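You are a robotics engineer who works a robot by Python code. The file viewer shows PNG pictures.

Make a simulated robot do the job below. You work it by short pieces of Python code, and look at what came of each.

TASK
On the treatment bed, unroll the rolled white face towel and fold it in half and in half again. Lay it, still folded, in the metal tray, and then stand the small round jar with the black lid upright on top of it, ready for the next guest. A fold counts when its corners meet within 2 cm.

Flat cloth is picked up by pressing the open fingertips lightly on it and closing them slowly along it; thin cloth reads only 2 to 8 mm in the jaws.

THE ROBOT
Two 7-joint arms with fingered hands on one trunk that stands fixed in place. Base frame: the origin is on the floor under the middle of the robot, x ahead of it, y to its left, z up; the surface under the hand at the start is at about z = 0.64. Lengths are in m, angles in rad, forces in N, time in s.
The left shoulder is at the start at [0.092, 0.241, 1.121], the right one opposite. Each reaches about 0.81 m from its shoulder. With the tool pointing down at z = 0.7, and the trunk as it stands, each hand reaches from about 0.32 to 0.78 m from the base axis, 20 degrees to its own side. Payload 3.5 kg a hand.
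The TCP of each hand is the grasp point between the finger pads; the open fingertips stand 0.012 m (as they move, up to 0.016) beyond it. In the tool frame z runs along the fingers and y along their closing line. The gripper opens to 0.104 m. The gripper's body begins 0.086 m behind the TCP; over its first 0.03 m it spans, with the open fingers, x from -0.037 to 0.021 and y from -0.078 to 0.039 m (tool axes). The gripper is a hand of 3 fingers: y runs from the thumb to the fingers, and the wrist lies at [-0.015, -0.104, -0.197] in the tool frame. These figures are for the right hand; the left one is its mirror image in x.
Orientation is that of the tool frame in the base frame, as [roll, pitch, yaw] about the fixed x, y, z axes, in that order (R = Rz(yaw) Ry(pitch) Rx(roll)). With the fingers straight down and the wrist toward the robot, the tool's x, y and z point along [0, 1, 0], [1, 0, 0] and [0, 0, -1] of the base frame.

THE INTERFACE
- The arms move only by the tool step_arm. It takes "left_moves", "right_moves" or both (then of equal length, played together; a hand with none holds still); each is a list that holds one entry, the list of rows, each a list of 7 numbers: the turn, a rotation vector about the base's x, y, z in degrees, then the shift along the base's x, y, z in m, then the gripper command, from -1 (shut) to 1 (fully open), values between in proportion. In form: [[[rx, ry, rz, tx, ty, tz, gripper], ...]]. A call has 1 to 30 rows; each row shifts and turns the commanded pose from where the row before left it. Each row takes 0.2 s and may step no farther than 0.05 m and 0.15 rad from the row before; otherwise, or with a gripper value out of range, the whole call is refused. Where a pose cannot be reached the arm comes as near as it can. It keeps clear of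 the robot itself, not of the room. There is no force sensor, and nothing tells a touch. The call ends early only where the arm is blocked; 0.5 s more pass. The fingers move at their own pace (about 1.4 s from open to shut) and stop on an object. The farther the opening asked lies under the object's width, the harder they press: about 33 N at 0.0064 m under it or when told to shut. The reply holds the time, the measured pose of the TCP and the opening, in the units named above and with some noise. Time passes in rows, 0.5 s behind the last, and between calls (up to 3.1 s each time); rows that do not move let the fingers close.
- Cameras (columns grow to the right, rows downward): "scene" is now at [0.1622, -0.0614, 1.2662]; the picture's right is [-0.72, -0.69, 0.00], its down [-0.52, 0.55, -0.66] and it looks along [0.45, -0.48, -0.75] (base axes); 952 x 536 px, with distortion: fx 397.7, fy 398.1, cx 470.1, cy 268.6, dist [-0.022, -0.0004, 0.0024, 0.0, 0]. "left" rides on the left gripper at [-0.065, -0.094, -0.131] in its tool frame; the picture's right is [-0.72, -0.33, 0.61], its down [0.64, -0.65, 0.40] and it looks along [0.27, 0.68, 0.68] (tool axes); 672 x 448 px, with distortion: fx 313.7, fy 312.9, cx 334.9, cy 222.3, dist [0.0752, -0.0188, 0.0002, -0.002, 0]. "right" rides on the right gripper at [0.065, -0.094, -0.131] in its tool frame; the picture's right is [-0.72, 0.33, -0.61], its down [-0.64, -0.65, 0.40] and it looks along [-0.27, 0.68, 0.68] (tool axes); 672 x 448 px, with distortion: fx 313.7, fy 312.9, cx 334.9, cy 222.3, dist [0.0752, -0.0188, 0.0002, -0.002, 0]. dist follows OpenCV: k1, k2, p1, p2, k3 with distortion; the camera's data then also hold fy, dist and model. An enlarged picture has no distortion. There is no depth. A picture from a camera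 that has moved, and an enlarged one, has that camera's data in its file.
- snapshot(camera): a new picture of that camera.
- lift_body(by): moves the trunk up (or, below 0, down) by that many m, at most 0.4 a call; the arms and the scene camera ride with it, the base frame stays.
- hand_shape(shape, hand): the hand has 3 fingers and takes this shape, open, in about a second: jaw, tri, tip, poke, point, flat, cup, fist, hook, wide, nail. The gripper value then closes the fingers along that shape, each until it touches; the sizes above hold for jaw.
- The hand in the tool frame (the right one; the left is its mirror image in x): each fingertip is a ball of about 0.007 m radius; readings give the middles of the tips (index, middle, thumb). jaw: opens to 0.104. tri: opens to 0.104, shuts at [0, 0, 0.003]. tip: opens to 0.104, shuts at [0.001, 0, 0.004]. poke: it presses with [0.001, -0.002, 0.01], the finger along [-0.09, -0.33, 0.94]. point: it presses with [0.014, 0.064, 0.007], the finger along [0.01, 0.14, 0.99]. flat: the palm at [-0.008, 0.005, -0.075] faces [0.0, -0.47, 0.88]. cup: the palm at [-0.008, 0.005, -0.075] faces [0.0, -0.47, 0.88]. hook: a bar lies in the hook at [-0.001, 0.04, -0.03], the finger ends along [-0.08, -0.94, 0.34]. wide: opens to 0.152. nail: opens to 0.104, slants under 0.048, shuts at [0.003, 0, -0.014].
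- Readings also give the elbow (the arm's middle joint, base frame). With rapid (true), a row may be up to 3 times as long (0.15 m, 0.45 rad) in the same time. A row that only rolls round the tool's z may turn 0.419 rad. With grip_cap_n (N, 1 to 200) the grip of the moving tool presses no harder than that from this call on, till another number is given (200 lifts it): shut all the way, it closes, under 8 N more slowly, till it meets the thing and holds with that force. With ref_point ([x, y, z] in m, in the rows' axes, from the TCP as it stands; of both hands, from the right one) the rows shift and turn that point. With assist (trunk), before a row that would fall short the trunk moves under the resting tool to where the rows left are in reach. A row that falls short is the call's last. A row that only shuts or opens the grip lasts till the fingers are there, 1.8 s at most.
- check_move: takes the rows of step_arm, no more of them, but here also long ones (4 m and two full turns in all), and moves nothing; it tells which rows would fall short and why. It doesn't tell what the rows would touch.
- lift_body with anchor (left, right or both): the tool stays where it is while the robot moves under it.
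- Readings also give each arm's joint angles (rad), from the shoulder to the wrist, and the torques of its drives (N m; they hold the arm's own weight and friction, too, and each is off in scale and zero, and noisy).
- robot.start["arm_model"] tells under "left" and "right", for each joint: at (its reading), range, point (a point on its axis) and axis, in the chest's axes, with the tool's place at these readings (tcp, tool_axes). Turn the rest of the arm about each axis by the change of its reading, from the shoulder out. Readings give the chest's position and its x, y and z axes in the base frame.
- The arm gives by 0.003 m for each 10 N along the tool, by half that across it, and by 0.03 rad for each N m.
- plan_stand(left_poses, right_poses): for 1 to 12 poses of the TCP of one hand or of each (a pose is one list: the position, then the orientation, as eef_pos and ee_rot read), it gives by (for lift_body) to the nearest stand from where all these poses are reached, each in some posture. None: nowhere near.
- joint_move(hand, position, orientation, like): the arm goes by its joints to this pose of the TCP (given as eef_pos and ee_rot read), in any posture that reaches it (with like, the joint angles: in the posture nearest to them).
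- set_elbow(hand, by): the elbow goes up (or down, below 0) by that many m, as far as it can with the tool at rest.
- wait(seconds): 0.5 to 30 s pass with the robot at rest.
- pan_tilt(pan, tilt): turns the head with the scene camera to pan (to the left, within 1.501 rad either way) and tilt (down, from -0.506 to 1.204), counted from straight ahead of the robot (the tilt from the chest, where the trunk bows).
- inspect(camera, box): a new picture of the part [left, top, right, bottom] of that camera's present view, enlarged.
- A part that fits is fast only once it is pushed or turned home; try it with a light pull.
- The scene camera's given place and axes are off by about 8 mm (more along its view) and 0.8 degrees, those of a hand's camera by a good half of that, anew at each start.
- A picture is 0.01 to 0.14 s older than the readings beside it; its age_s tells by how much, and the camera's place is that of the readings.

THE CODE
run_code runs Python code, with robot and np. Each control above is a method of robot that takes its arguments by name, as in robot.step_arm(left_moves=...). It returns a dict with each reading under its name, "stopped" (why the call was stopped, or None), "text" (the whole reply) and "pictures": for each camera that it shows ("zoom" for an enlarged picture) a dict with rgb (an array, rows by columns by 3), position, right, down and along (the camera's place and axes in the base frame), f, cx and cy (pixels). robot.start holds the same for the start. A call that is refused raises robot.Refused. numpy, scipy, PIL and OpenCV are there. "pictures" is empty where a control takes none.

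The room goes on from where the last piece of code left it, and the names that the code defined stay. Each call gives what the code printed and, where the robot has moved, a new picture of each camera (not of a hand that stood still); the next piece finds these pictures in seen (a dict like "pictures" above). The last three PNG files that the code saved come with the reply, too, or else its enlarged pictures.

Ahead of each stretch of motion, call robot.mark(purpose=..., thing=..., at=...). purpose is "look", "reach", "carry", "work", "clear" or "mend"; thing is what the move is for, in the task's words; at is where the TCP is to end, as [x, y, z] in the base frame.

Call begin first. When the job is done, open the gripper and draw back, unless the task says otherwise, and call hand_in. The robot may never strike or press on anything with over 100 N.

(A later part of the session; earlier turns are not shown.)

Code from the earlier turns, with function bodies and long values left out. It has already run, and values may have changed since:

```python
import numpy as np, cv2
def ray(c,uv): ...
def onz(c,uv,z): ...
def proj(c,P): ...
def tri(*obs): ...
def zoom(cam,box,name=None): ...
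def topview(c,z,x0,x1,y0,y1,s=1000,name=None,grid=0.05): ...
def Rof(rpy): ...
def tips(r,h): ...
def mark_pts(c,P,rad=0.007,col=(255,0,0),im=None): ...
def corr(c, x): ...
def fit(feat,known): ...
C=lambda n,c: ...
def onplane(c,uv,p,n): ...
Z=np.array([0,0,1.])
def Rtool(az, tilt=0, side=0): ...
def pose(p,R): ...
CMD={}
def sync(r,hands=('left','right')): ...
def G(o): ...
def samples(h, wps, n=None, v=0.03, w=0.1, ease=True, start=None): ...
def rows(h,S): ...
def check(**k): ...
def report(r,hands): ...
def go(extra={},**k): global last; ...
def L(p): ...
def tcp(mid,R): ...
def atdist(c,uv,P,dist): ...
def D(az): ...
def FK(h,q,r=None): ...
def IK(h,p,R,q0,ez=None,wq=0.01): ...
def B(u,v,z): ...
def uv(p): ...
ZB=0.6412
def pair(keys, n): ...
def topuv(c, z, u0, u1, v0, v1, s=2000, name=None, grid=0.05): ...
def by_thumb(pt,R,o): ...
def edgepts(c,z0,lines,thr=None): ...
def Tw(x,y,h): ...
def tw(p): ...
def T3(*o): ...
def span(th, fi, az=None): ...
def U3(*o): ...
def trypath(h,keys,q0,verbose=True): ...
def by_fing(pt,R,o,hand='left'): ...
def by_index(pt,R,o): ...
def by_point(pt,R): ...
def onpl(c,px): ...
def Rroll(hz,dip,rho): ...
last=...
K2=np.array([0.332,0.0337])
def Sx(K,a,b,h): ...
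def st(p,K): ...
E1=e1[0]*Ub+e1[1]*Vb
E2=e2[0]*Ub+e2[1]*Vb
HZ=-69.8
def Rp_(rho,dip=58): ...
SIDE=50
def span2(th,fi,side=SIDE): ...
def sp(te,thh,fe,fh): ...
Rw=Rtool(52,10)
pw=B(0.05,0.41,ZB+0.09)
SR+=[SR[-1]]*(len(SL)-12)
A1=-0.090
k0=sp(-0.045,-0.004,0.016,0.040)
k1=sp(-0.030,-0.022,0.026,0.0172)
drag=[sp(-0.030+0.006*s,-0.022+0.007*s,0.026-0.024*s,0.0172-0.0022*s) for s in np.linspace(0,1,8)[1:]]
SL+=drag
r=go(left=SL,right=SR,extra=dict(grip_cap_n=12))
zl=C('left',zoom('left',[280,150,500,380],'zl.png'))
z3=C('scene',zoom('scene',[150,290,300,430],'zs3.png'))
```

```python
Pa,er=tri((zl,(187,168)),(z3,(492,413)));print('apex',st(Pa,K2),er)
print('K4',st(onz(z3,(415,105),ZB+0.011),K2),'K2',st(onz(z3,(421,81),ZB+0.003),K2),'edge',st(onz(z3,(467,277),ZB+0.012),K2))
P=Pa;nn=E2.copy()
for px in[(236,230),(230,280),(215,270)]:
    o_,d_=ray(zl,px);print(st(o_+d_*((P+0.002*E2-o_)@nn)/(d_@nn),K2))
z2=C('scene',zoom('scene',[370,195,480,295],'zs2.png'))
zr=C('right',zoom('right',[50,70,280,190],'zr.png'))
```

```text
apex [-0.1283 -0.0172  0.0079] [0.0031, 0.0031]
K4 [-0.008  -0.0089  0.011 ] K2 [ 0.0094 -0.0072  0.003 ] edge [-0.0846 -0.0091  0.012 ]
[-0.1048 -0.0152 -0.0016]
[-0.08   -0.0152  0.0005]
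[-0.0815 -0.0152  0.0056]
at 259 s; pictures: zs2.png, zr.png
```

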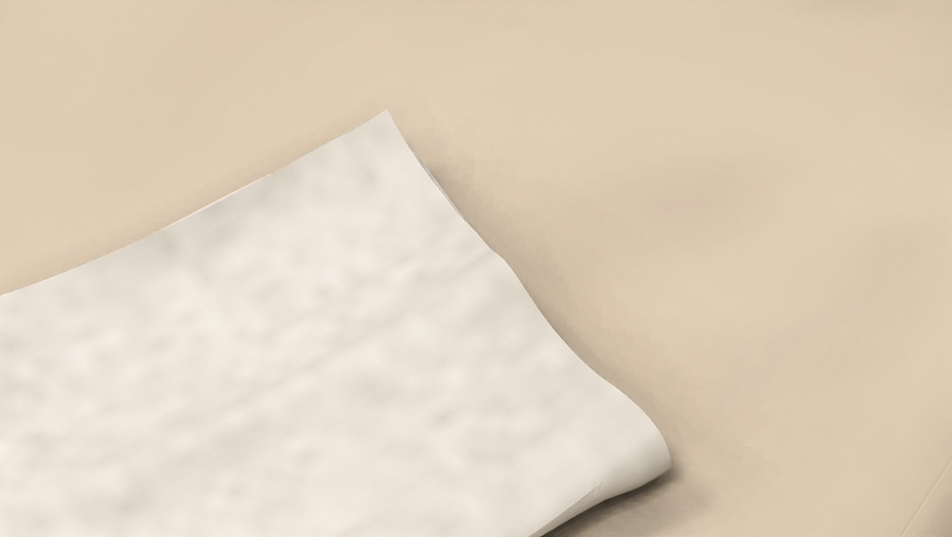

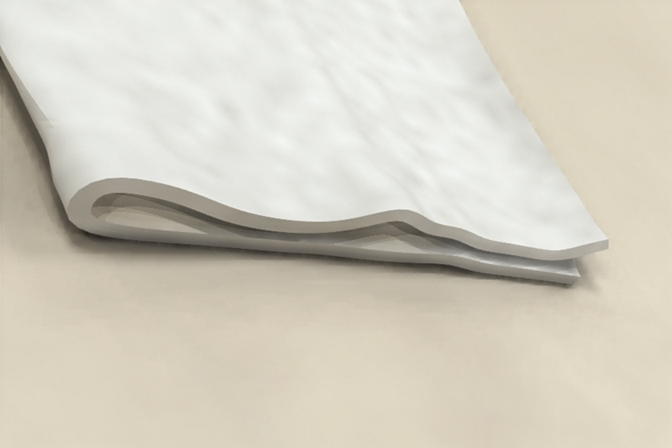

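```python
A1=-0.087
SL=samples('left',[sp(-0.027,-0.017,0.008,0.023),sp(-0.029,-0.020,0.020,0.023),sp(-0.029,-0.021,0.021,0.0145)],n=7)
SL+=[SL[-1]]
SL+=[sp(-0.029+0.005*s,-0.021+0.007*s,0.021-0.021*s,0.0145-0.0022*s) for s in np.linspace(0,1,9)[1:]]
robot.mark(purpose='reach',thing='near end of the white face towel',at=L(SL[-1][0]))
r=go(left=SL)
print([st(t,K2) for t in tips(r,'left')])
zl=C('left',zoom('left',[280,150,500,380],'zl.png'))
z3=C('scene',zoom('scene',[150,290,300,430],'zs3.png'))
```

```text
left pos [0.5674 0.2018 0.6425] err mm [-4.   1.6  0.9] rot err [ 0.3  0.1 -0.4] open 0.0227 
   q [1.443, 1.201, -1.953, 2.114, -1.506, -0.937, 1.925] tau [5.3, 4.95, 3.92, 2.05, 0.18, -0.17, -0.32] elbow [0.2846, 0.5143, 0.8334]
t 262.9 stopped None chest [0.1609, 0.0006, 0.9261] []
[array([-0.0938,  0.0009,  0.0102]), array([-0.084 , -0.0092,  0.0173]), array([-0.0928, -0.0228, -0.0085])]
at 263 s; pictures: scene, left, zl.png, zs3.png
```

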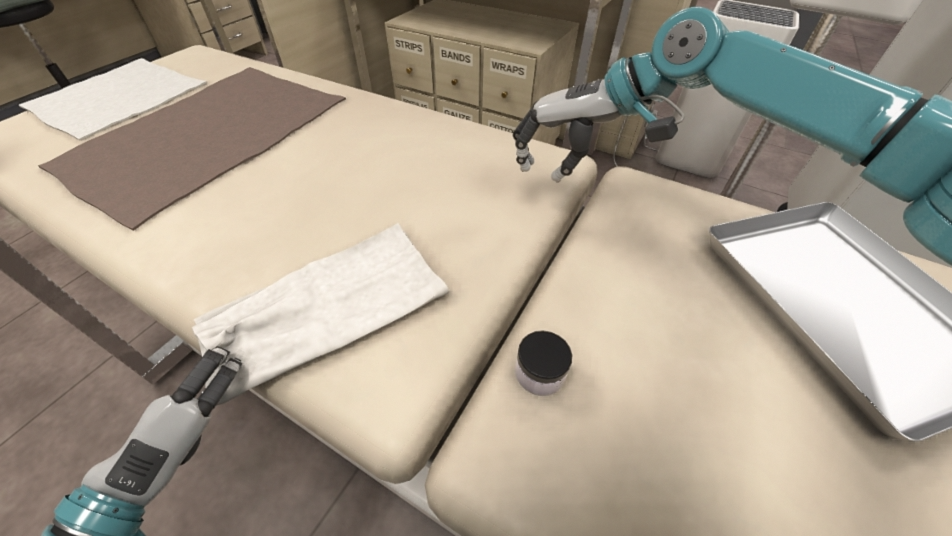

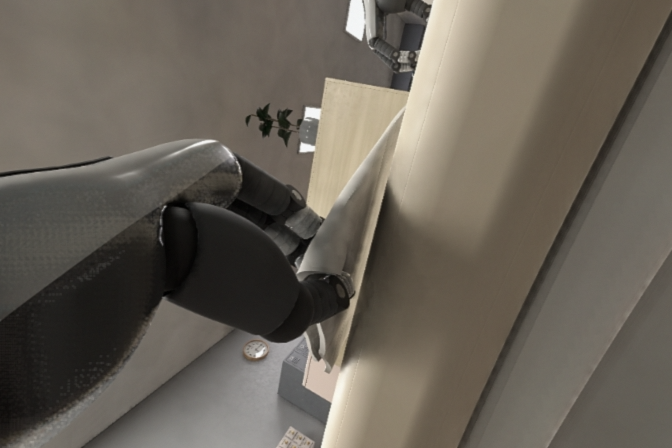

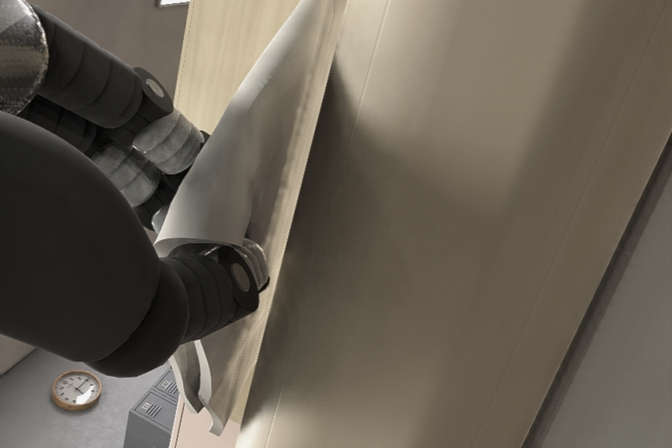

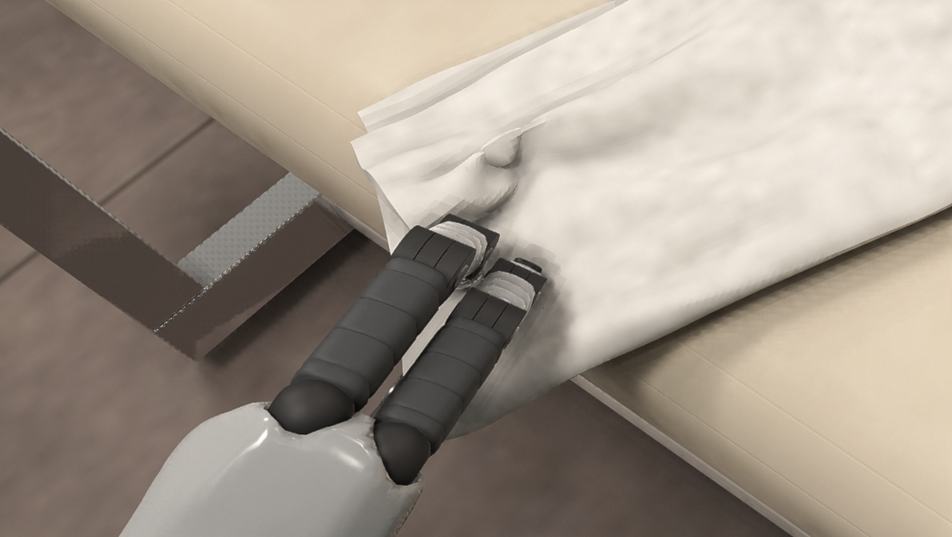

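```python
p,R,g=CMD['left']
pe=p+0.005*R[:,1]+0.002*Z
SL=samples('left',[(pe,R,-1.0)],n=5,ease=False);SL+=[SL[-1]]*2
robot.mark(purpose='reach',thing='near end of the white face towel',at=L(pe))
r=go(left=SL,extra=dict(grip_cap_n=10))
print([st(t,K2) for t in tips(r,'left')],r['left_fingertips'])
y=R[:,1];print('tilt',np.degrees(np.arcsin(y[2])),'az',np.degrees(np.arctan2(y[1],y[0])))
zl=C('left',zoom('left',[250,170,430,400],'zl.png'))
z3=C('scene',zoom('scene',[150,290,300,430],'zs3.png'))
z2=C('scene',zoom('scene',[360,205,470,305],'zs2.png'))
zr=C('right',zoom('right',[30,50,260,170]))
```

```text
left pos [0.5698 0.1986 0.6477] err mm [-2.8  1.5  0.4] rot err [ 0.4  0.2 -0.4] open 0.0095 
   q [1.45, 1.204, -1.944, 2.133, -1.484, -0.923, 1.906] tau [5.69, 4.39, 4.27, 2.02, 0.07, -0.31, -0.33] elbow [0.2844, 0.5094, 0.8367]
t 264.8 stopped None chest [0.161, 0.0006, 0.9261] []
[array([-0.0921, -0.0001,  0.0096]), array([-0.0821, -0.0095,  0.0198]), array([-0.0917, -0.0158,  0.0009])] [[-0.0057, 0.0107, 0.004], [0.0113, 0.0117, 0.0026], [-0.0012, -0.0064, 0.0006]]
tilt 47.61669361122581 az -69.84761022059635
at 265 s; pictures: scene, left, zl.png, zs3.png, zs2.png
```

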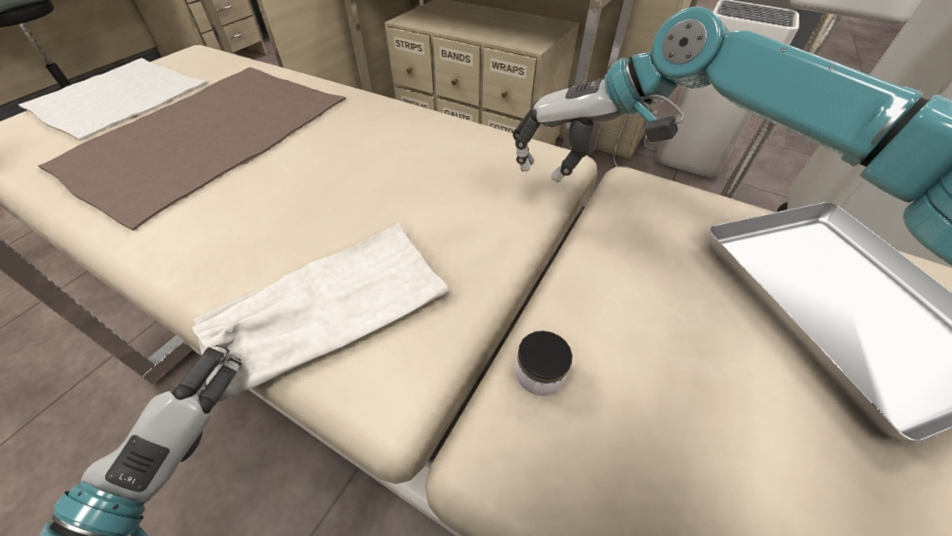

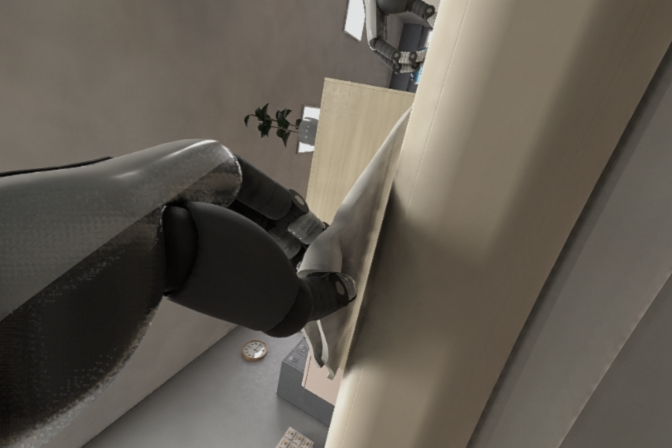

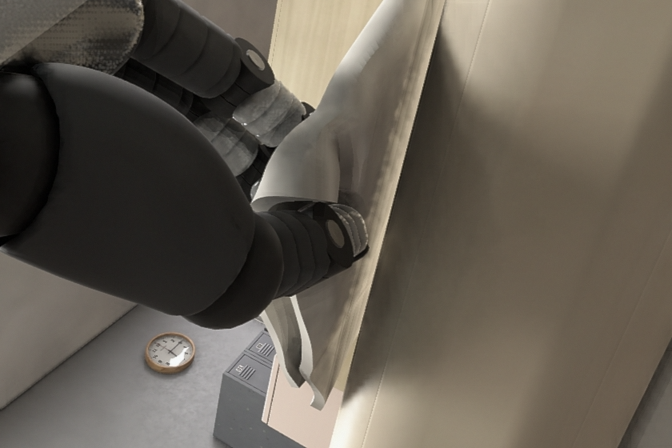

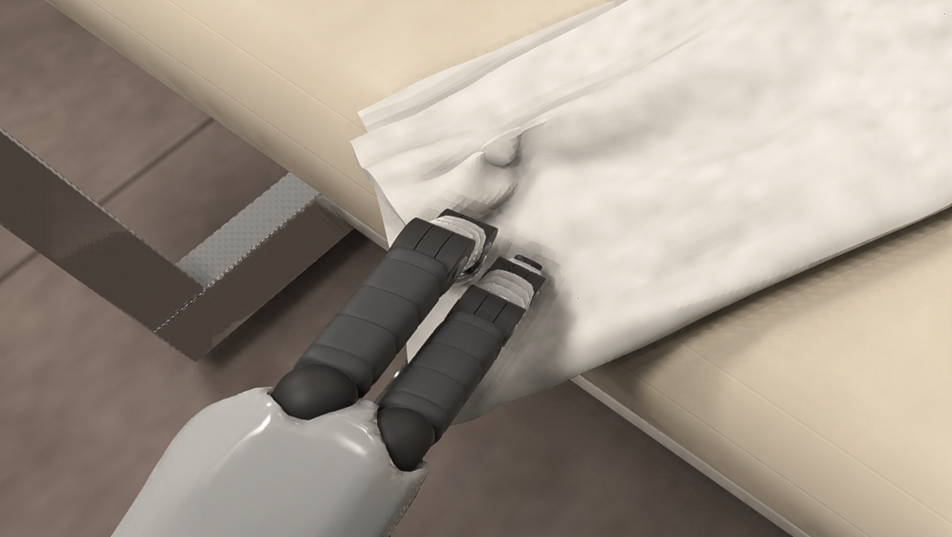

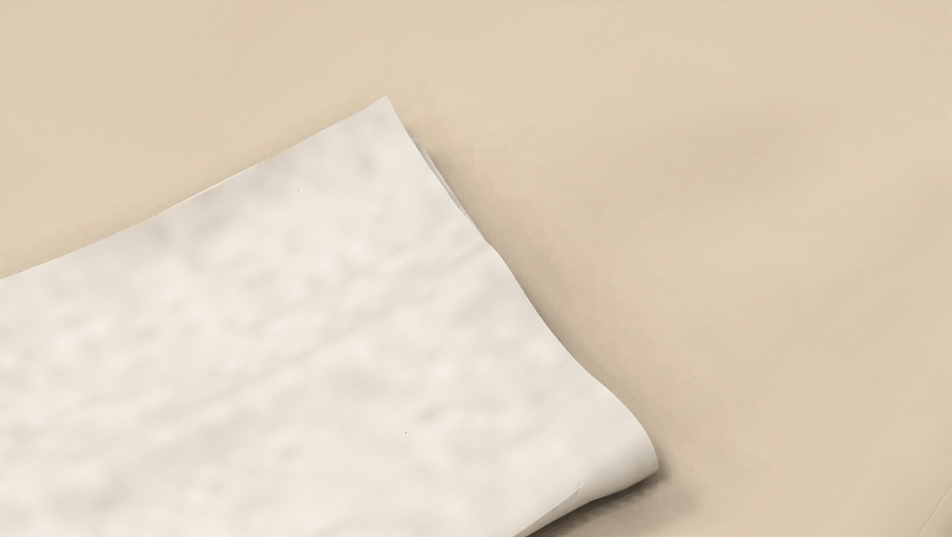

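```python
print('K3',st(onz(z2,(386,96),ZB+0.0145),K2),'K1',st(onz(z2,(416,137),ZB+0.005),K2),'far apex',st(onz(z2,(659,468),ZB+0.009),K2))
print('K4',U3((zl,(298,385)),(z3,(351,141))),st(tri((zl,(298,385)),(z3,(351,141)))[0],K2))
print('K2',st(tri((zl,(316,406)),(z3,(358,112)))[0],K2),tri((zl,(316,406)),(z3,(358,112)))[1])
print('crease',[st(onz(z3,p,ZB+0.008),K2) for p in[(470,420),(580,373),(750,295),(945,210)]])
print('tcp',st(np.array(last['left_eef_pos']),K2),st(CMD['left'][0],K2))
```

```text
K3 [0.0071 0.2688 0.0145] K1 [-0.0032  0.2715  0.005 ] far apex [-0.1464  0.2616  0.009 ]
K4 (array([0.3381, 0.0028, 0.0088]), [0.0001, 0.0001]) [-0.008  -0.0305  0.0088]
K2 [ 0.009  -0.0283  0.003 ] [0.0001, 0.0001]
crease [array([-0.1289, -0.0209,  0.008 ]), array([-0.1324,  0.0087,  0.008 ]), array([-0.1363,  0.0577,  0.008 ]), array([-0.1427,  0.118 ,  0.008 ])]
tcp [-0.0914 -0.0124  0.0065] [-0.0893 -0.0101  0.0061]
at 265 s; pictures: none, as the robot has not moved
```

```python
ks=[(-0.0895,0.000,0.030,38,0),(-0.0895,0.035,0.070,20,0),(-0.089,0.075,0.110,5,0),(-0.089,0.118,0.134,-9,-0.5),(-0.0885,0.168,0.129,-24,-1),(-0.088,0.214,0.094,-33,-2),(-0.088,0.228,0.072,-35,-2)]
SL=samples('left',[(Sx(K2,a,b,h),Rtool(HZ+dz,t,SIDE),-1.0) for a,b,h,t,dz in ks],n=26)
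trypath('left',[(s[0],s[1]) for s in SL[::4]+[SL[-1]]],last['left_joint angles'])
r=check(left=SL)
if 'every row' in r['text']:
    robot.mark(purpose='work',thing='fold the white face towel in half again',at=L(SL[-1][0]))
    r=go(left=SL)
    print(r['left_opening'],st(np.array(r['left_eef_pos']),K2))
    Rq_=C('right',robot.snapshot(camera='right')['pictures']['right'])
    zr=C('right',zoom('right',[0,0,300,200],'zr.png'))
```

```text
[ 1.45  1.2  -1.94  2.14 -1.46 -0.92  1.88] err 0.0000 0.0 elbow [0.29 0.51 0.84] wrist [0.381 0.31  0.667]
    [ 1.61  1.24 -1.95  2.3  -1.09 -0.77  1.5 ] err 0.0000 0.0 elbow [0.29 0.52 0.86] wrist [0.386 0.293 0.723]
    [ 2.04  1.09 -2.1   2.45 -0.32 -0.85  0.92] err 0.0000 0.0 elbow [0.34 0.5  0.9 ] wrist [0.405 0.243 0.804]
    [ 2.38  0.76 -2.09  2.4   0.34 -1.02  0.67] err 0.0000 0.0 elbow [0.4  0.43 0.99] wrist [0.431 0.172 0.885]
    [ 2.52  0.43 -2.02  2.16  0.84 -1.07  0.42] err 0.0000 0.0 elbow [0.44 0.34 1.04] wrist [0.464 0.086 0.933]
    [ 2.46  0.1  -1.98  1.79  1.13 -1.15  0.13] err 0.0000 0.0 elbow [0.46 0.25 1.03] wrist [ 0.5  -0.01  0.93]
    [ 2.36 -0.09 -2.03  1.54  1.18 -1.17  0.01] err 0.0000 0.0 elbow [0.47 0.19 1.  ] wrist [ 0.519 -0.062  0.889]
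    [ 2.35 -0.1  -2.03  1.53  1.18 -1.17  0.01] err 0.0000 0.0 elbow [0.47 0.19 1.  ] wrist [ 0.52  -0.064  0.886]
every row is in reach
left fingertips at the last pose, as now bent (base frame): [[0.654, -0.03, 0.7], [0.666, -0.034, 0.711], [0.652, -0.019, 0.715]]
left pos [ 0.6534 -0.0248  0.7127] err mm [-2.4  1.2 -0.5] rot err [-0.1  0.2  0.1] open 0.006 
   q [2.255, -0.052, -1.932, 1.538, 1.087, -1.26, -0.033] tau [13.19, 2.29, 6.4, -1.43, -0.53, 0.05, -0.29] elbow [0.4714, 0.1968, 0.9778]
t 270.5 stopped None chest [0.1591, -0.0001, 0.9287] []
0.006 [-0.0899  0.2261  0.0715]
at 270 s; pictures: scene, left, zr.png
```

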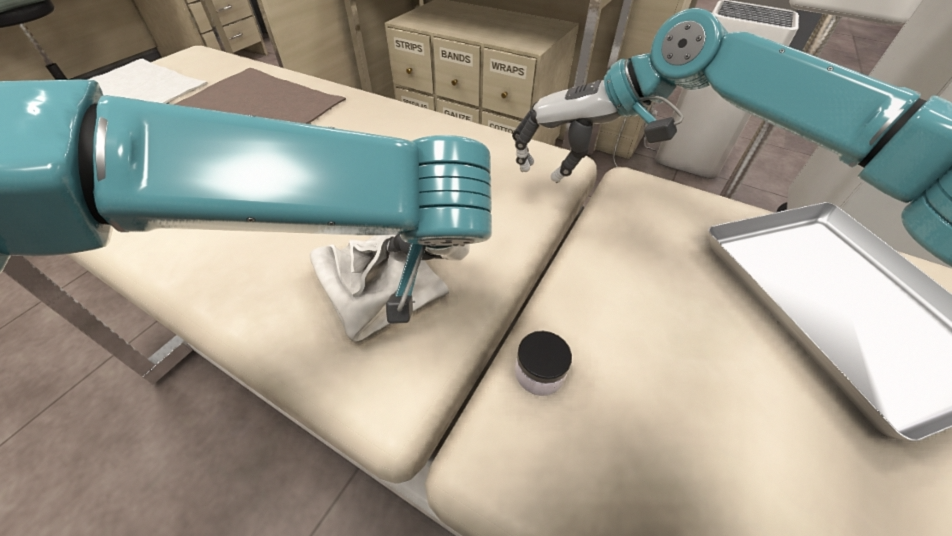

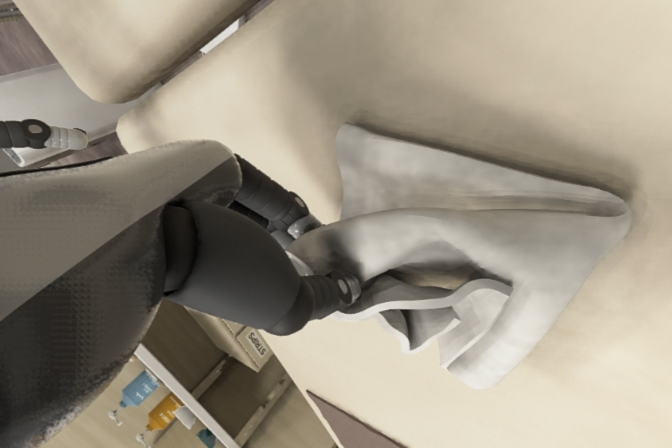

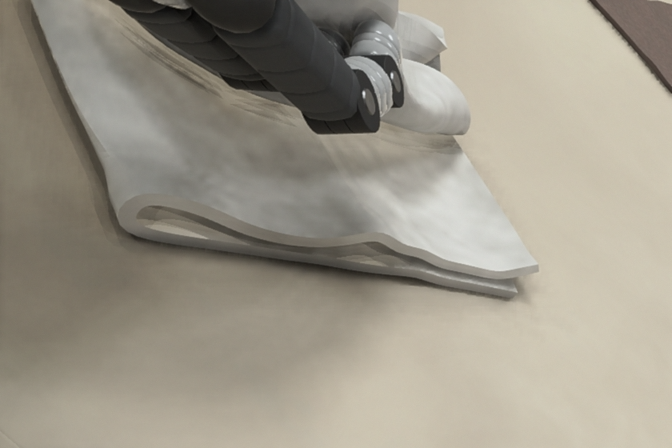

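```python
zs=C('scene',zoom('scene',[290,225,460,350],'zs.png'))
zl=C('left',zoom('left',[280,190,640,410],'zl.png'))
zr=C('right',zoom('right',[110,0,260,100],'zr.png'))
```

```text
at 270 s; pictures: zs.png, zl.png, zr.png
```

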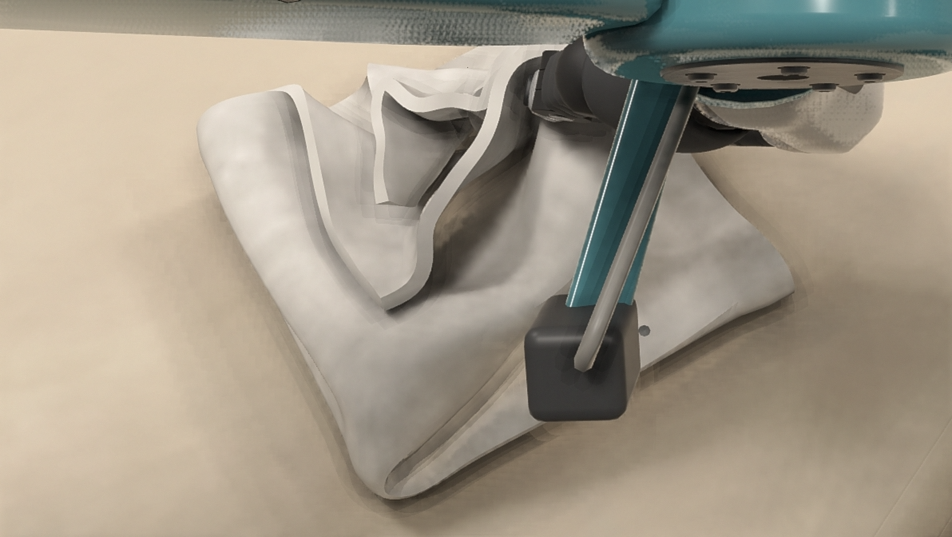

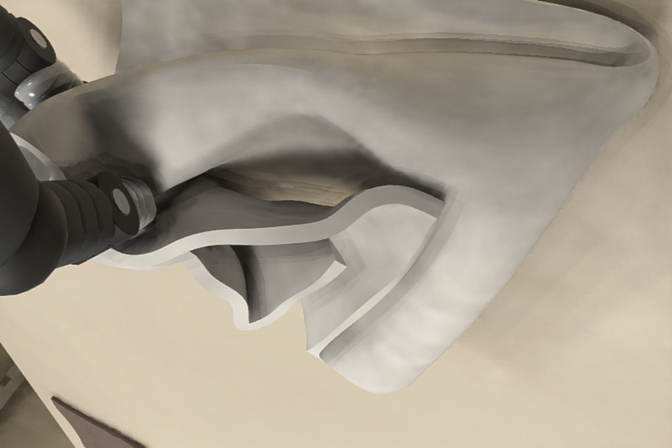

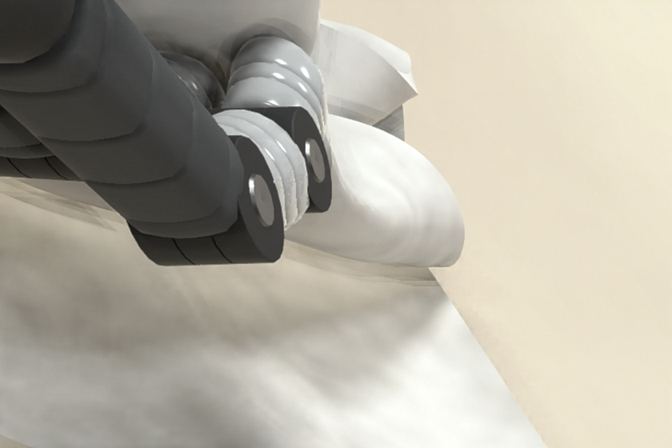

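```python
for nm,a,b in[('K2',(444,205),(385,303)),('K4',(344,263),(386,204)),('side fold',(310,351),(296,90)),('tent',(245,325),(370,70)),('pleat',(385,192),(425,262)),('closed',(657,60),(380,495))]:
    P,er=tri((zl,a),(zs,b));print(nm,st(P,K2),er)
for px,h in[((197,125),0.012),((215,190),0.012),((280,305),0.012),((345,440),0.012),((385,498),0.008),((795,290),0.009)]:
    print(px,st(onz(zs,px,ZB+h),K2))
for px,h in[((390,393),0.012),((480,320),0.012),((560,220),0.012),((640,110),0.012)]:
    print('L',px,st(onz(zl,px,ZB+h),K2))
zr1=C('right',zoom('right',[0,0,300,200]))
print('K3',st(onz(zr1,(538,266),ZB+0.0145),K2),'K1',st(onz(zr1,(517,289),ZB+0.005),K2),'apex',st(onz(zr1,(119,215),ZB+0.009),K2))
```

```text
K2 [-0.1111  0.1495  0.0463] [0.0013, 0.0013]
K4 [-0.0816  0.1637  0.0517] [0.0012, 0.0012]
side fold [-0.012   0.1624  0.0425] [0.0005, 0.0005]
tent [-0.0316  0.1824  0.0563] [0.0002, 0.0002]
pleat [-0.1066  0.163   0.0476] [0.0032, 0.0032]
closed [-0.1437  0.1257  0.0141] [0.0006, 0.0006]
(197, 125) [0.0248 0.1345 0.012 ]
(215, 190) [-0.0067  0.129   0.012 ]
(280, 305) [-0.0633  0.1285  0.012 ]
(345, 440) [-0.1203  0.1252  0.012 ]
(385, 498) [-0.1419  0.127   0.008 ]
(795, 290) [-0.1466  0.2617  0.009 ]
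L (390, 393) [0.0429 0.129  0.012 ]
L (480, 320) [-0.032   0.1206  0.012 ]
L (560, 220) [-0.0882  0.1207  0.012 ]
L (640, 110) [-0.1288  0.122   0.012 ]
K3 [0.0065 0.2668 0.0145] K1 [-0.0031  0.2733  0.005 ] apex [-0.1456  0.2656  0.009 ]
at 270 s; pictures: 509_zoom.png
```

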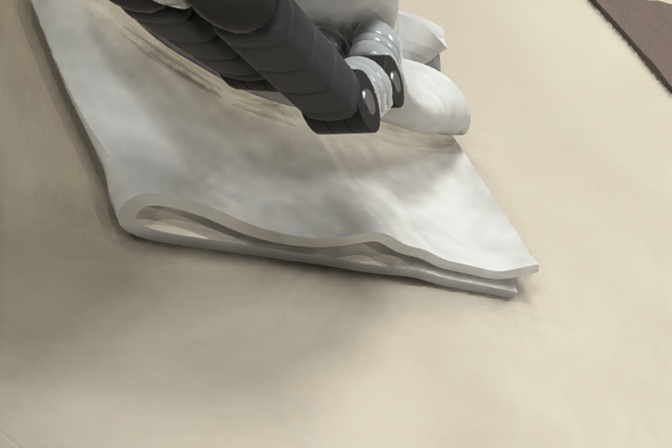

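```python
Rz_=Rtool(HZ-2,-35,SIDE)
pe=Sx(K2,-0.088,0.2455,0.0315)
SL=samples('left',[(Sx(K2,-0.088,0.240,0.05),Rz_,-1.0),(pe,Rz_,-1.0)],n=6)
robot.mark(purpose='work',thing='fold the white face towel in half again',at=L(pe))
r=check(left=SL)
if 'every row' in r['text']:
    r=go(left=SL)
    print([st(t,K2) for t in tips(r,'left')])
    zs=C('scene',zoom('scene',[290,225,460,350],'zs.png'))
    zl=C('left',zoom('left',[260,120,672,420],'zl.png'))
    zr=C('right',zoom('right',[30,20,260,160],'zr.png'))
```

```text
every row is in reach
left fingertips at the last pose, as now bent (base frame): [[0.66, -0.046, 0.661], [0.671, -0.047, 0.673], [0.656, -0.034, 0.673]]
left pos [ 0.659  -0.0412  0.6719] err mm [-2.8  1.2 -0.8] rot err [-0.   0.1  0.1] open 0.006 
   q [2.044, -0.084, -1.834, 1.422, 0.906, -1.33, -0.101] tau [13.27, 0.54, 6.38, -0.46, -0.5, 0.04, -0.28] elbow [0.4732, 0.1872, 0.9165]
t 272.0 stopped None chest [0.1593, -0.0002, 0.9286] []
[array([-0.0914,  0.2484,  0.0202]), array([-0.0808,  0.2534,  0.0326]), array([-0.0903,  0.2355,  0.0321])]
at 272 s; pictures: scene, left, zs.png, zl.png, zr.png
```

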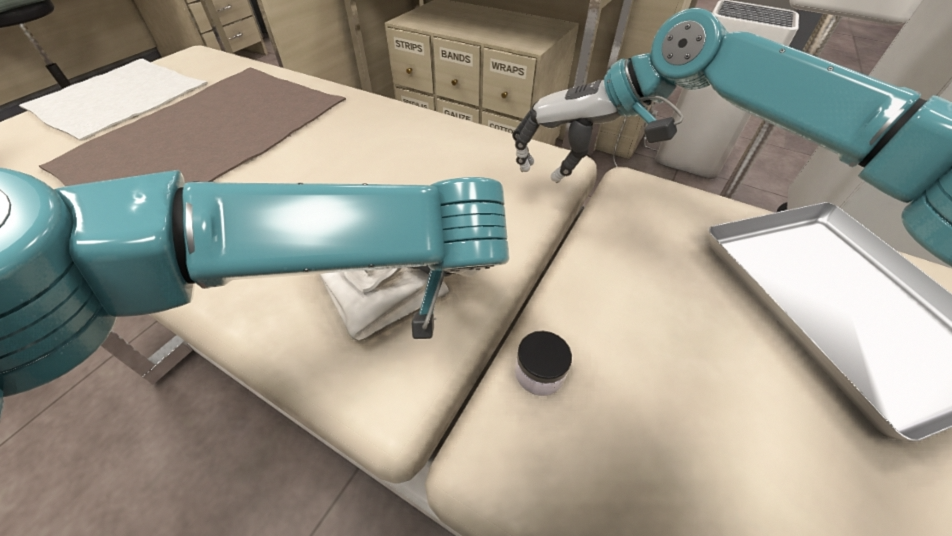

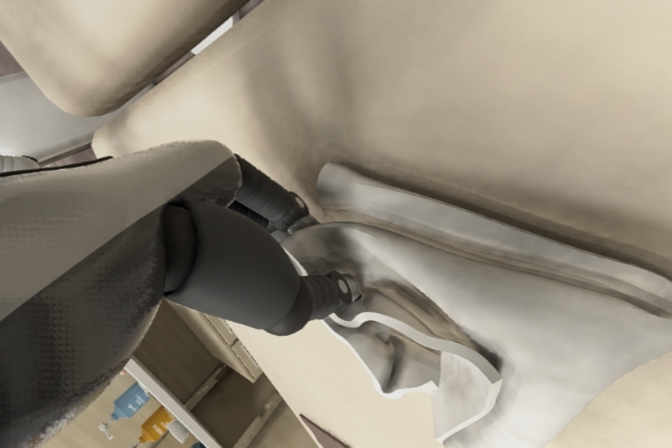

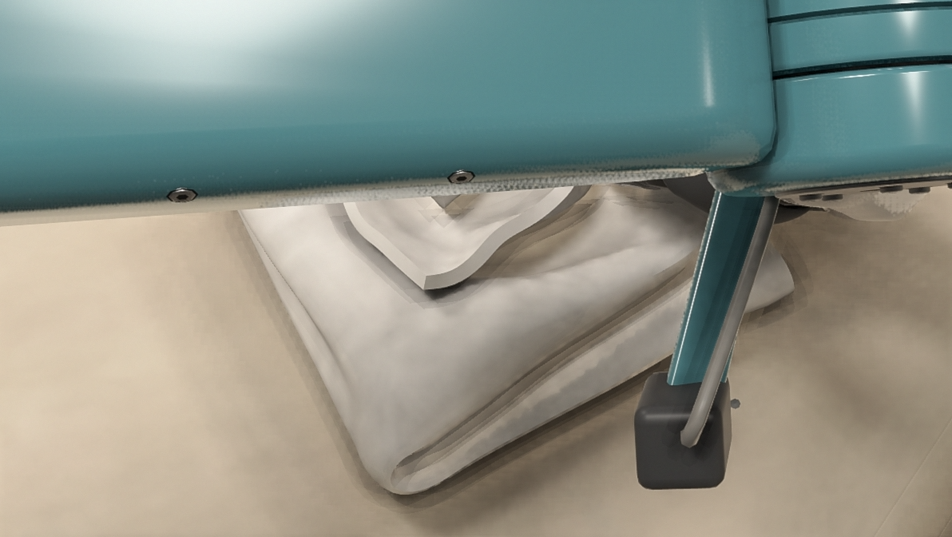

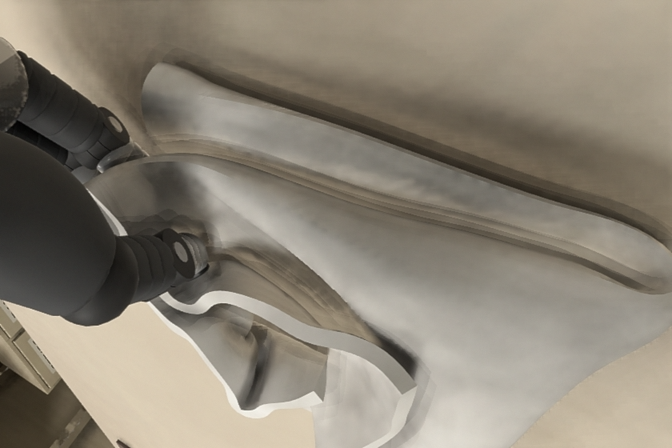

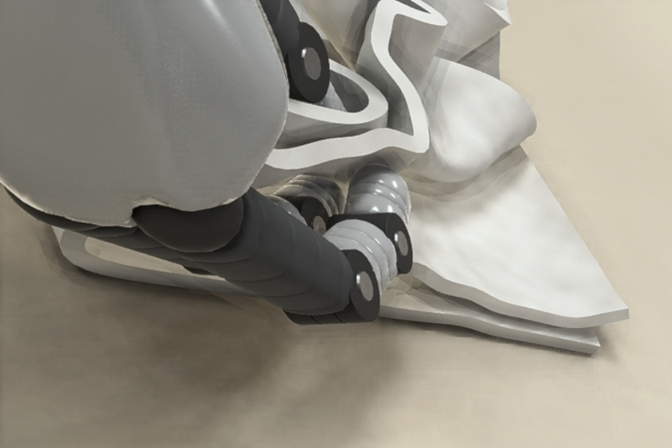

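```python
p,R,g=CMD['left']
po=p-0.006*R[:,1]+0.002*Z
SL=samples('left',[(po,R,G(0.02))],n=3,ease=False)
Rh=Rtool(-28,12,15);ph=Sx(K2,-0.115,0.14,0.105)
SL+=samples('left',[(po-0.012*E1+0.022*E2+0.012*Z,R,G(0.024)),(po-0.028*E1+0.030*E2+0.045*Z,Rtool(HZ+2,-30,47),G(0.026)),(Sx(K2,-0.12,0.21,0.11),Rtool(-50,-12,32),G(0.035)),(ph,Rh,G(0.04))],n=19,start=SL[-1])
trypath('left',[(s[0],s[1]) for s in SL[::4]+[SL[-1]]],last['left_joint angles'])
r=check(left=SL)
if 'every row' in r['text']:
    robot.mark(purpose='mend',thing='white face towel: turned-back corner',at=L(ph))
    r=go(left=SL)
    zs=C('scene',zoom('scene',[290,215,470,350],'zs.png'))
    zl=C('left',zoom('left',[280,170,620,448],'zl.png'))
    zr=C('right',zoom('right',[0,0,260,160],'zr.png'))
```

```text
[ 2.05 -0.08 -1.83  1.42  0.91 -1.33 -0.11] err 0.0000 0.0 elbow [0.48 0.19 0.92] wrist [ 0.525 -0.079  0.848]
    [ 2.06 -0.13 -1.81  1.38  0.93 -1.34 -0.12] err 0.0000 0.0 elbow [0.47 0.17 0.92] wrist [ 0.522 -0.094  0.858]
    [ 2.12 -0.1  -1.67  1.44  0.99 -1.45  0.11] err 0.0000 0.0 elbow [0.47 0.18 0.94] wrist [ 0.511 -0.096  0.92 ]
    [ 2.09  0.11 -1.56  1.68  0.97 -1.51  0.44] err 0.0000 0.0 elbow [0.48 0.24 0.94] wrist [ 0.507 -0.034  0.944]
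    [ 2.    0.33 -1.5   1.97  0.8  -1.53  0.8 ] err 0.0000 0.0 elbow [0.47 0.31 0.91] wrist [0.481 0.032 0.934]
    [ 1.9   0.49 -1.46  2.16  0.64 -1.54  1.06] err 0.0000 0.0 elbow [0.45 0.36 0.89] wrist [0.458 0.079 0.916]
    [ 1.9   0.5  -1.45  2.17  0.62 -1.54  1.07] err 0.0000 0.0 elbow [0.45 0.36 0.89] wrist [0.457 0.082 0.915]
every row is in reach
left fingertips at the last pose, as now bent (base frame): [[0.605, 0.04, 0.743], [0.609, 0.055, 0.747], [0.591, 0.049, 0.741]]
left pos [0.5984 0.0478 0.7462] err mm [-1.7  0.4  0. ] rot err [ 0.1  0.2 -0.2] open 0.0386 
   q [1.738, 0.478, -1.286, 2.185, 0.56, -1.632, 0.942] tau [10.96, 0.6, 6.75, 1.02, -0.67, 0.38, -0.24] elbow [0.4503, 0.3553, 0.8445]
t 276.6 stopped None chest [0.1594, -0.0004, 0.9269] []
at 277 s; pictures: scene, left, zs.png, zl.png, zr.png
```

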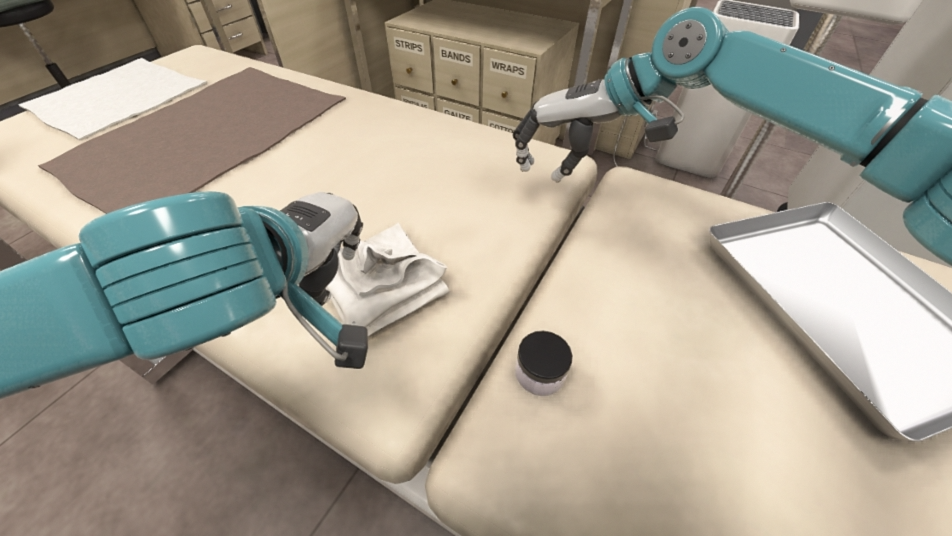

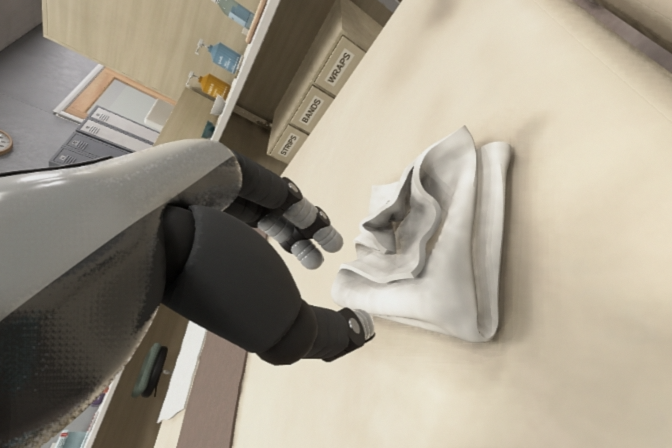

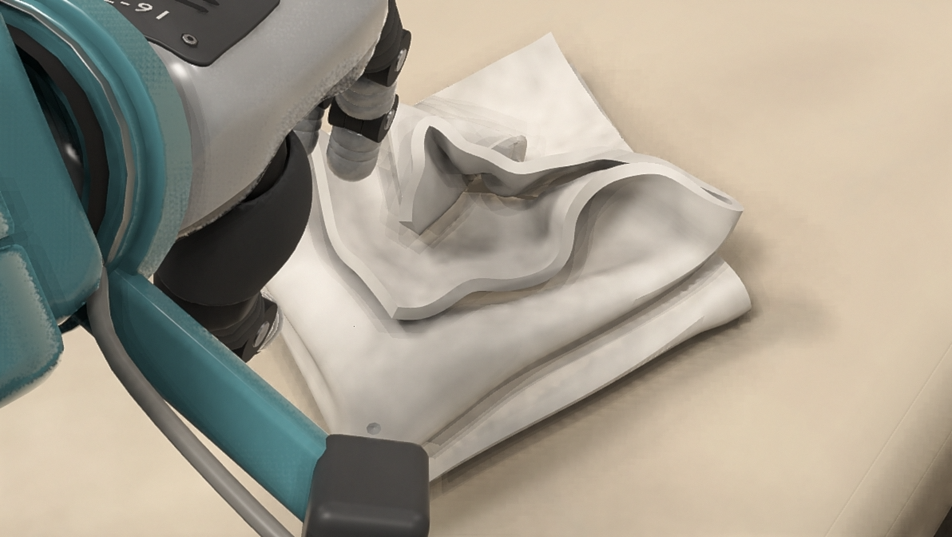

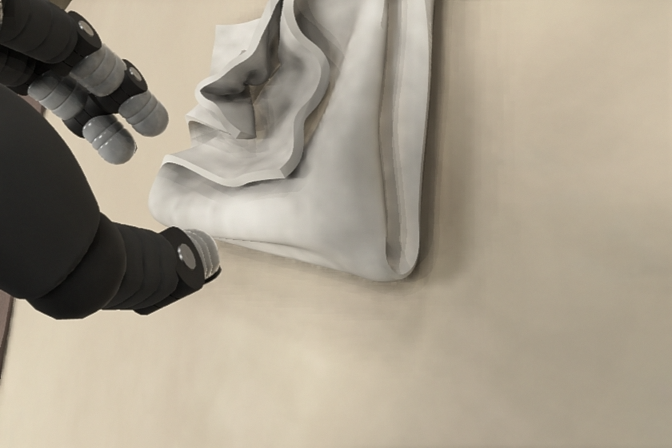

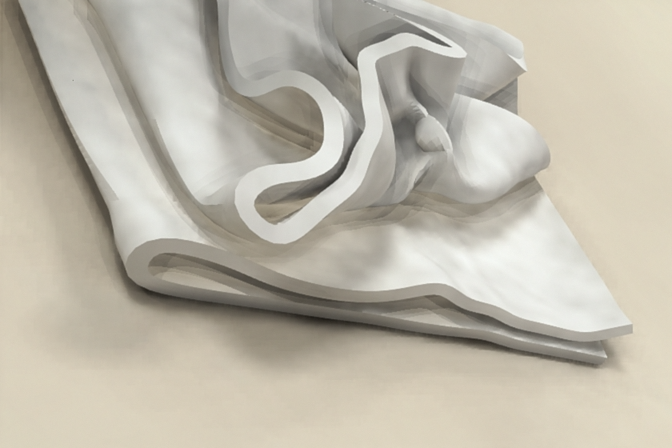

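```python
zl2=C('left',zoom('left',[330,190,480,320],'zl2.png'))
for nm,a,b in[('K2',(283,174),(396,313)),('K4',(250,137),(408,226)),('side bend',(228,183),(335,245)),('near a',(303,115),(465,290)),('near b',(325,80),(552,270)),('tent',(204,91),(430,121)),('side fold',(165,158),(320,135))]:
    P,er=tri((zl,a),(zs,b));print(nm,st(P,K2),er)
Lq_=C('left',seen['left'])
P,er=tri((Lq_,(465,126)),(zs,(742,210)));print('crease end top',st(P,K2),er)
P,er=tri((zr,(243,205)),(zs,(742,210)));print('crease end top',st(P,K2),er)
print('K3',st(onz(zs,(551,33),ZB+0.0145),K2),'far apex',st(onz(zs,(751,305),ZB+0.009),K2))
```

```text
K2 [-0.1029  0.1583  0.0368] [0.001, 0.001]
K4 [-0.064   0.1796  0.027 ] [0.0001, 0.0001]
side bend [-0.0665  0.154   0.0368] [0.0007, 0.0007]
near a [-0.1138  0.18    0.0429] [0.0011, 0.0011]
near b [-0.089   0.2155  0.005 ] [0.0014, 0.0014]
tent [-0.0408  0.2019  0.0447] [0.0001, 0.0001]
side fold [-0.0375  0.1638  0.0566] [0.003, 0.003]
crease end top [-0.126   0.2724  0.0322] [0.0002, 0.0002]
crease end top [-0.1292  0.2702  0.0374] [0.0005, 0.0005]
K3 [0.0067 0.2692 0.0145] far apex [-0.1454  0.2622  0.009 ]
at 277 s; pictures: zl2.png
```

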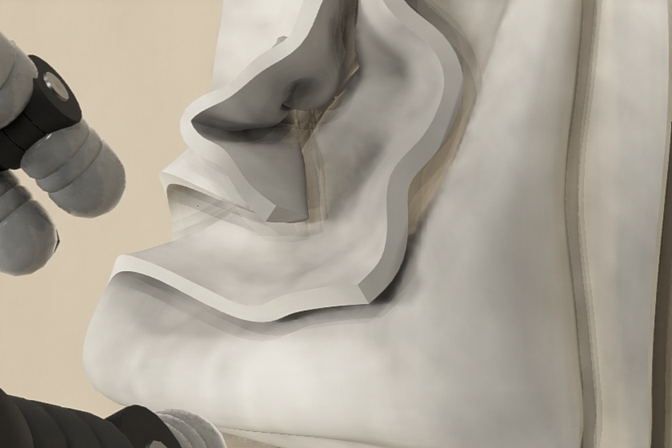

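```python
zr=C('right',zoom('right',[50,0,200,100],'zr.png'))
def curve(pts,n=300):
    pts=np.array(pts,float);t=np.r_[0,np.cumsum(np.linalg.norm(np.diff(pts,axis=0),axis=1))];s=np.linspace(0,t[-1],n)
    return np.stack([np.interp(s,t,pts[:,0]),np.interp(s,t,pts[:,1])],1)
def match(ca,pa,cb,cv):
    return min((tri((ca,pa),(cb,q)) for q in cv),key=lambda a:a[1][0])
```

```text
at 277 s; pictures: zr.png
```

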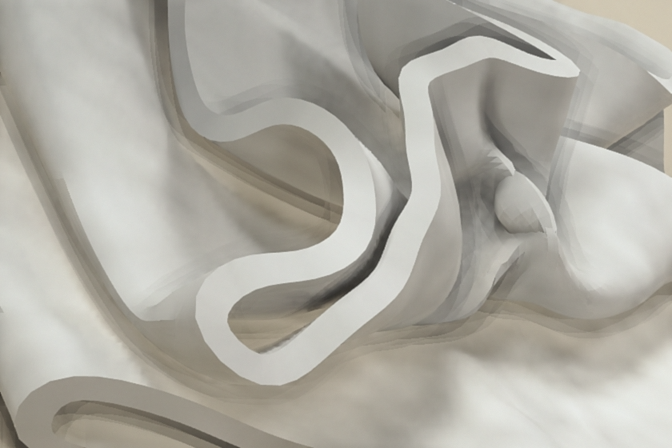

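```python
cvs=curve([(396,313),(425,311),(465,289),(520,283),(552,268),(568,225),(590,188),(640,166),(690,180),(740,210)])
for pa in[(177,2),(178,50),(186,95),(215,127),(255,120),(295,112),(345,150),(358,200),(330,255),(250,272)]:
    P,er=match(zr,pa,zs,cvs);print(pa,st(P,K2),er)
for nm,a,b in[('tent',(577,72),(430,121)),('knot',(520,200),(515,147))]:
    P,er=tri((zr,a),(zs,b));print(nm,st(P,K2),er)
for h in(0.03,0.035,0.04): print(h,st(onz(zs,(396,313),ZB+h),K2),st(onz(zs,(408,226),ZB+h),K2))
```

```text
(177, 2) [-0.1079  0.1882  0.0335] [0.0, 0.0]
(178, 50) [-0.1097  0.1971  0.0307] [0.0, 0.0]
(186, 95) [-0.132   0.254   0.0614] [0.0, 0.0]
(215, 127) [-0.1057  0.2062  0.0248] [0.0, 0.0]
(255, 120) [-0.0919  0.1884  0.0163] [0.0, 0.0]
(295, 112) [-0.1041  0.2239  0.044 ] [0.0, 0.0]
(345, 150) [-0.0992  0.2312  0.0449] [0.0, 0.0]
(358, 200) [-0.1045  0.2488  0.0489] [0.0, 0.0]
(330, 255) [-0.0747  0.1935 -0.0049] [0.0, 0.0]
(250, 272) [-0.1228  0.2639  0.0428] [0.0, 0.0]
tent [-0.05    0.1996  0.0542] [0.0004, 0.0004]
knot [-0.0635  0.2217  0.0392] [0.0003, 0.0003]
0.03 [-0.098   0.1602  0.03  ] [-0.0666  0.1788  0.03  ]
0.035 [-0.1022  0.1594  0.035 ] [-0.0712  0.1778  0.035 ]
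0.04 [-0.1063  0.1586  0.04  ] [-0.0758  0.1768  0.04  ]
at 277 s; pictures: none, as the robot has not moved
```

```python
Rk=Rtool(-8,26,6);o=0.026
w=[(-0.126,0.168,0.062),(-0.121,0.171,0.041),(-0.1155,0.1725,0.0315),(-0.108,0.1745,0.0268),(-0.1015,0.177,0.0262)]
SL=samples('left',[(by_thumb(Sx(K2,*q),Rk,o),Rk,G(o)) for q in w[:2]],n=9)
SL+=samples('left',[(by_thumb(Sx(K2,*q),Rk,o),Rk,G(o)) for q in w[2:]],n=7,start=SL[-1])
p,R,g=SL[-1];print([st(p+R@np.array(a),K2) for a in[(-0.006,o/2+0.007,0.004),(0.011,o/2+0.007,0.004)]])
r=check(left=SL)
if 'every row' in r['text']:
    robot.mark(purpose='mend',thing='white face towel: turned-back corner',at=L(SL[-1][0]))
    r=go(left=SL)
    print([st(t,K2) for t in tips(r,'left')])
    zl=C('left',zoom('left',[280,190,460,380],'zl.png'))
    zs=C('scene',zoom('scene',[310,230,450,340],'zs.png'))
    zr=C('right',zoom('right',[30,0,230,130],'zr.png'))
```

```text
[array([-0.0719,  0.1995,  0.0423]), array([-0.0647,  0.1842,  0.0439])]
every row is in reach
left fingertips at the last pose, as now bent (base frame): [[0.664, 0.007, 0.685], [0.666, 0.023, 0.687], [0.616, 0.019, 0.663]]
left pos [0.6386 0.0148 0.6779] err mm [-3.4  0.2 -0.9] rot err [ 0.1  0.1 -0.5] open 0.0242 
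   q [1.567, 0.34, -1.468, 1.99, 0.044, -1.606, 1.344] tau [11.59, 0.36, 7.03, 1.87, -0.74, 0.26, -0.28] elbow [0.4445, 0.314, 0.7868]
t 280.1 stopped None chest [0.1596, -0.0005, 0.9265] []
[array([-0.0748,  0.1984,  0.0414]), array([-0.0684,  0.183 ,  0.0432]), array([-0.1062,  0.1747,  0.0253])]
at 280 s; pictures: scene, left, zl.png, zs.png, zr.png
```

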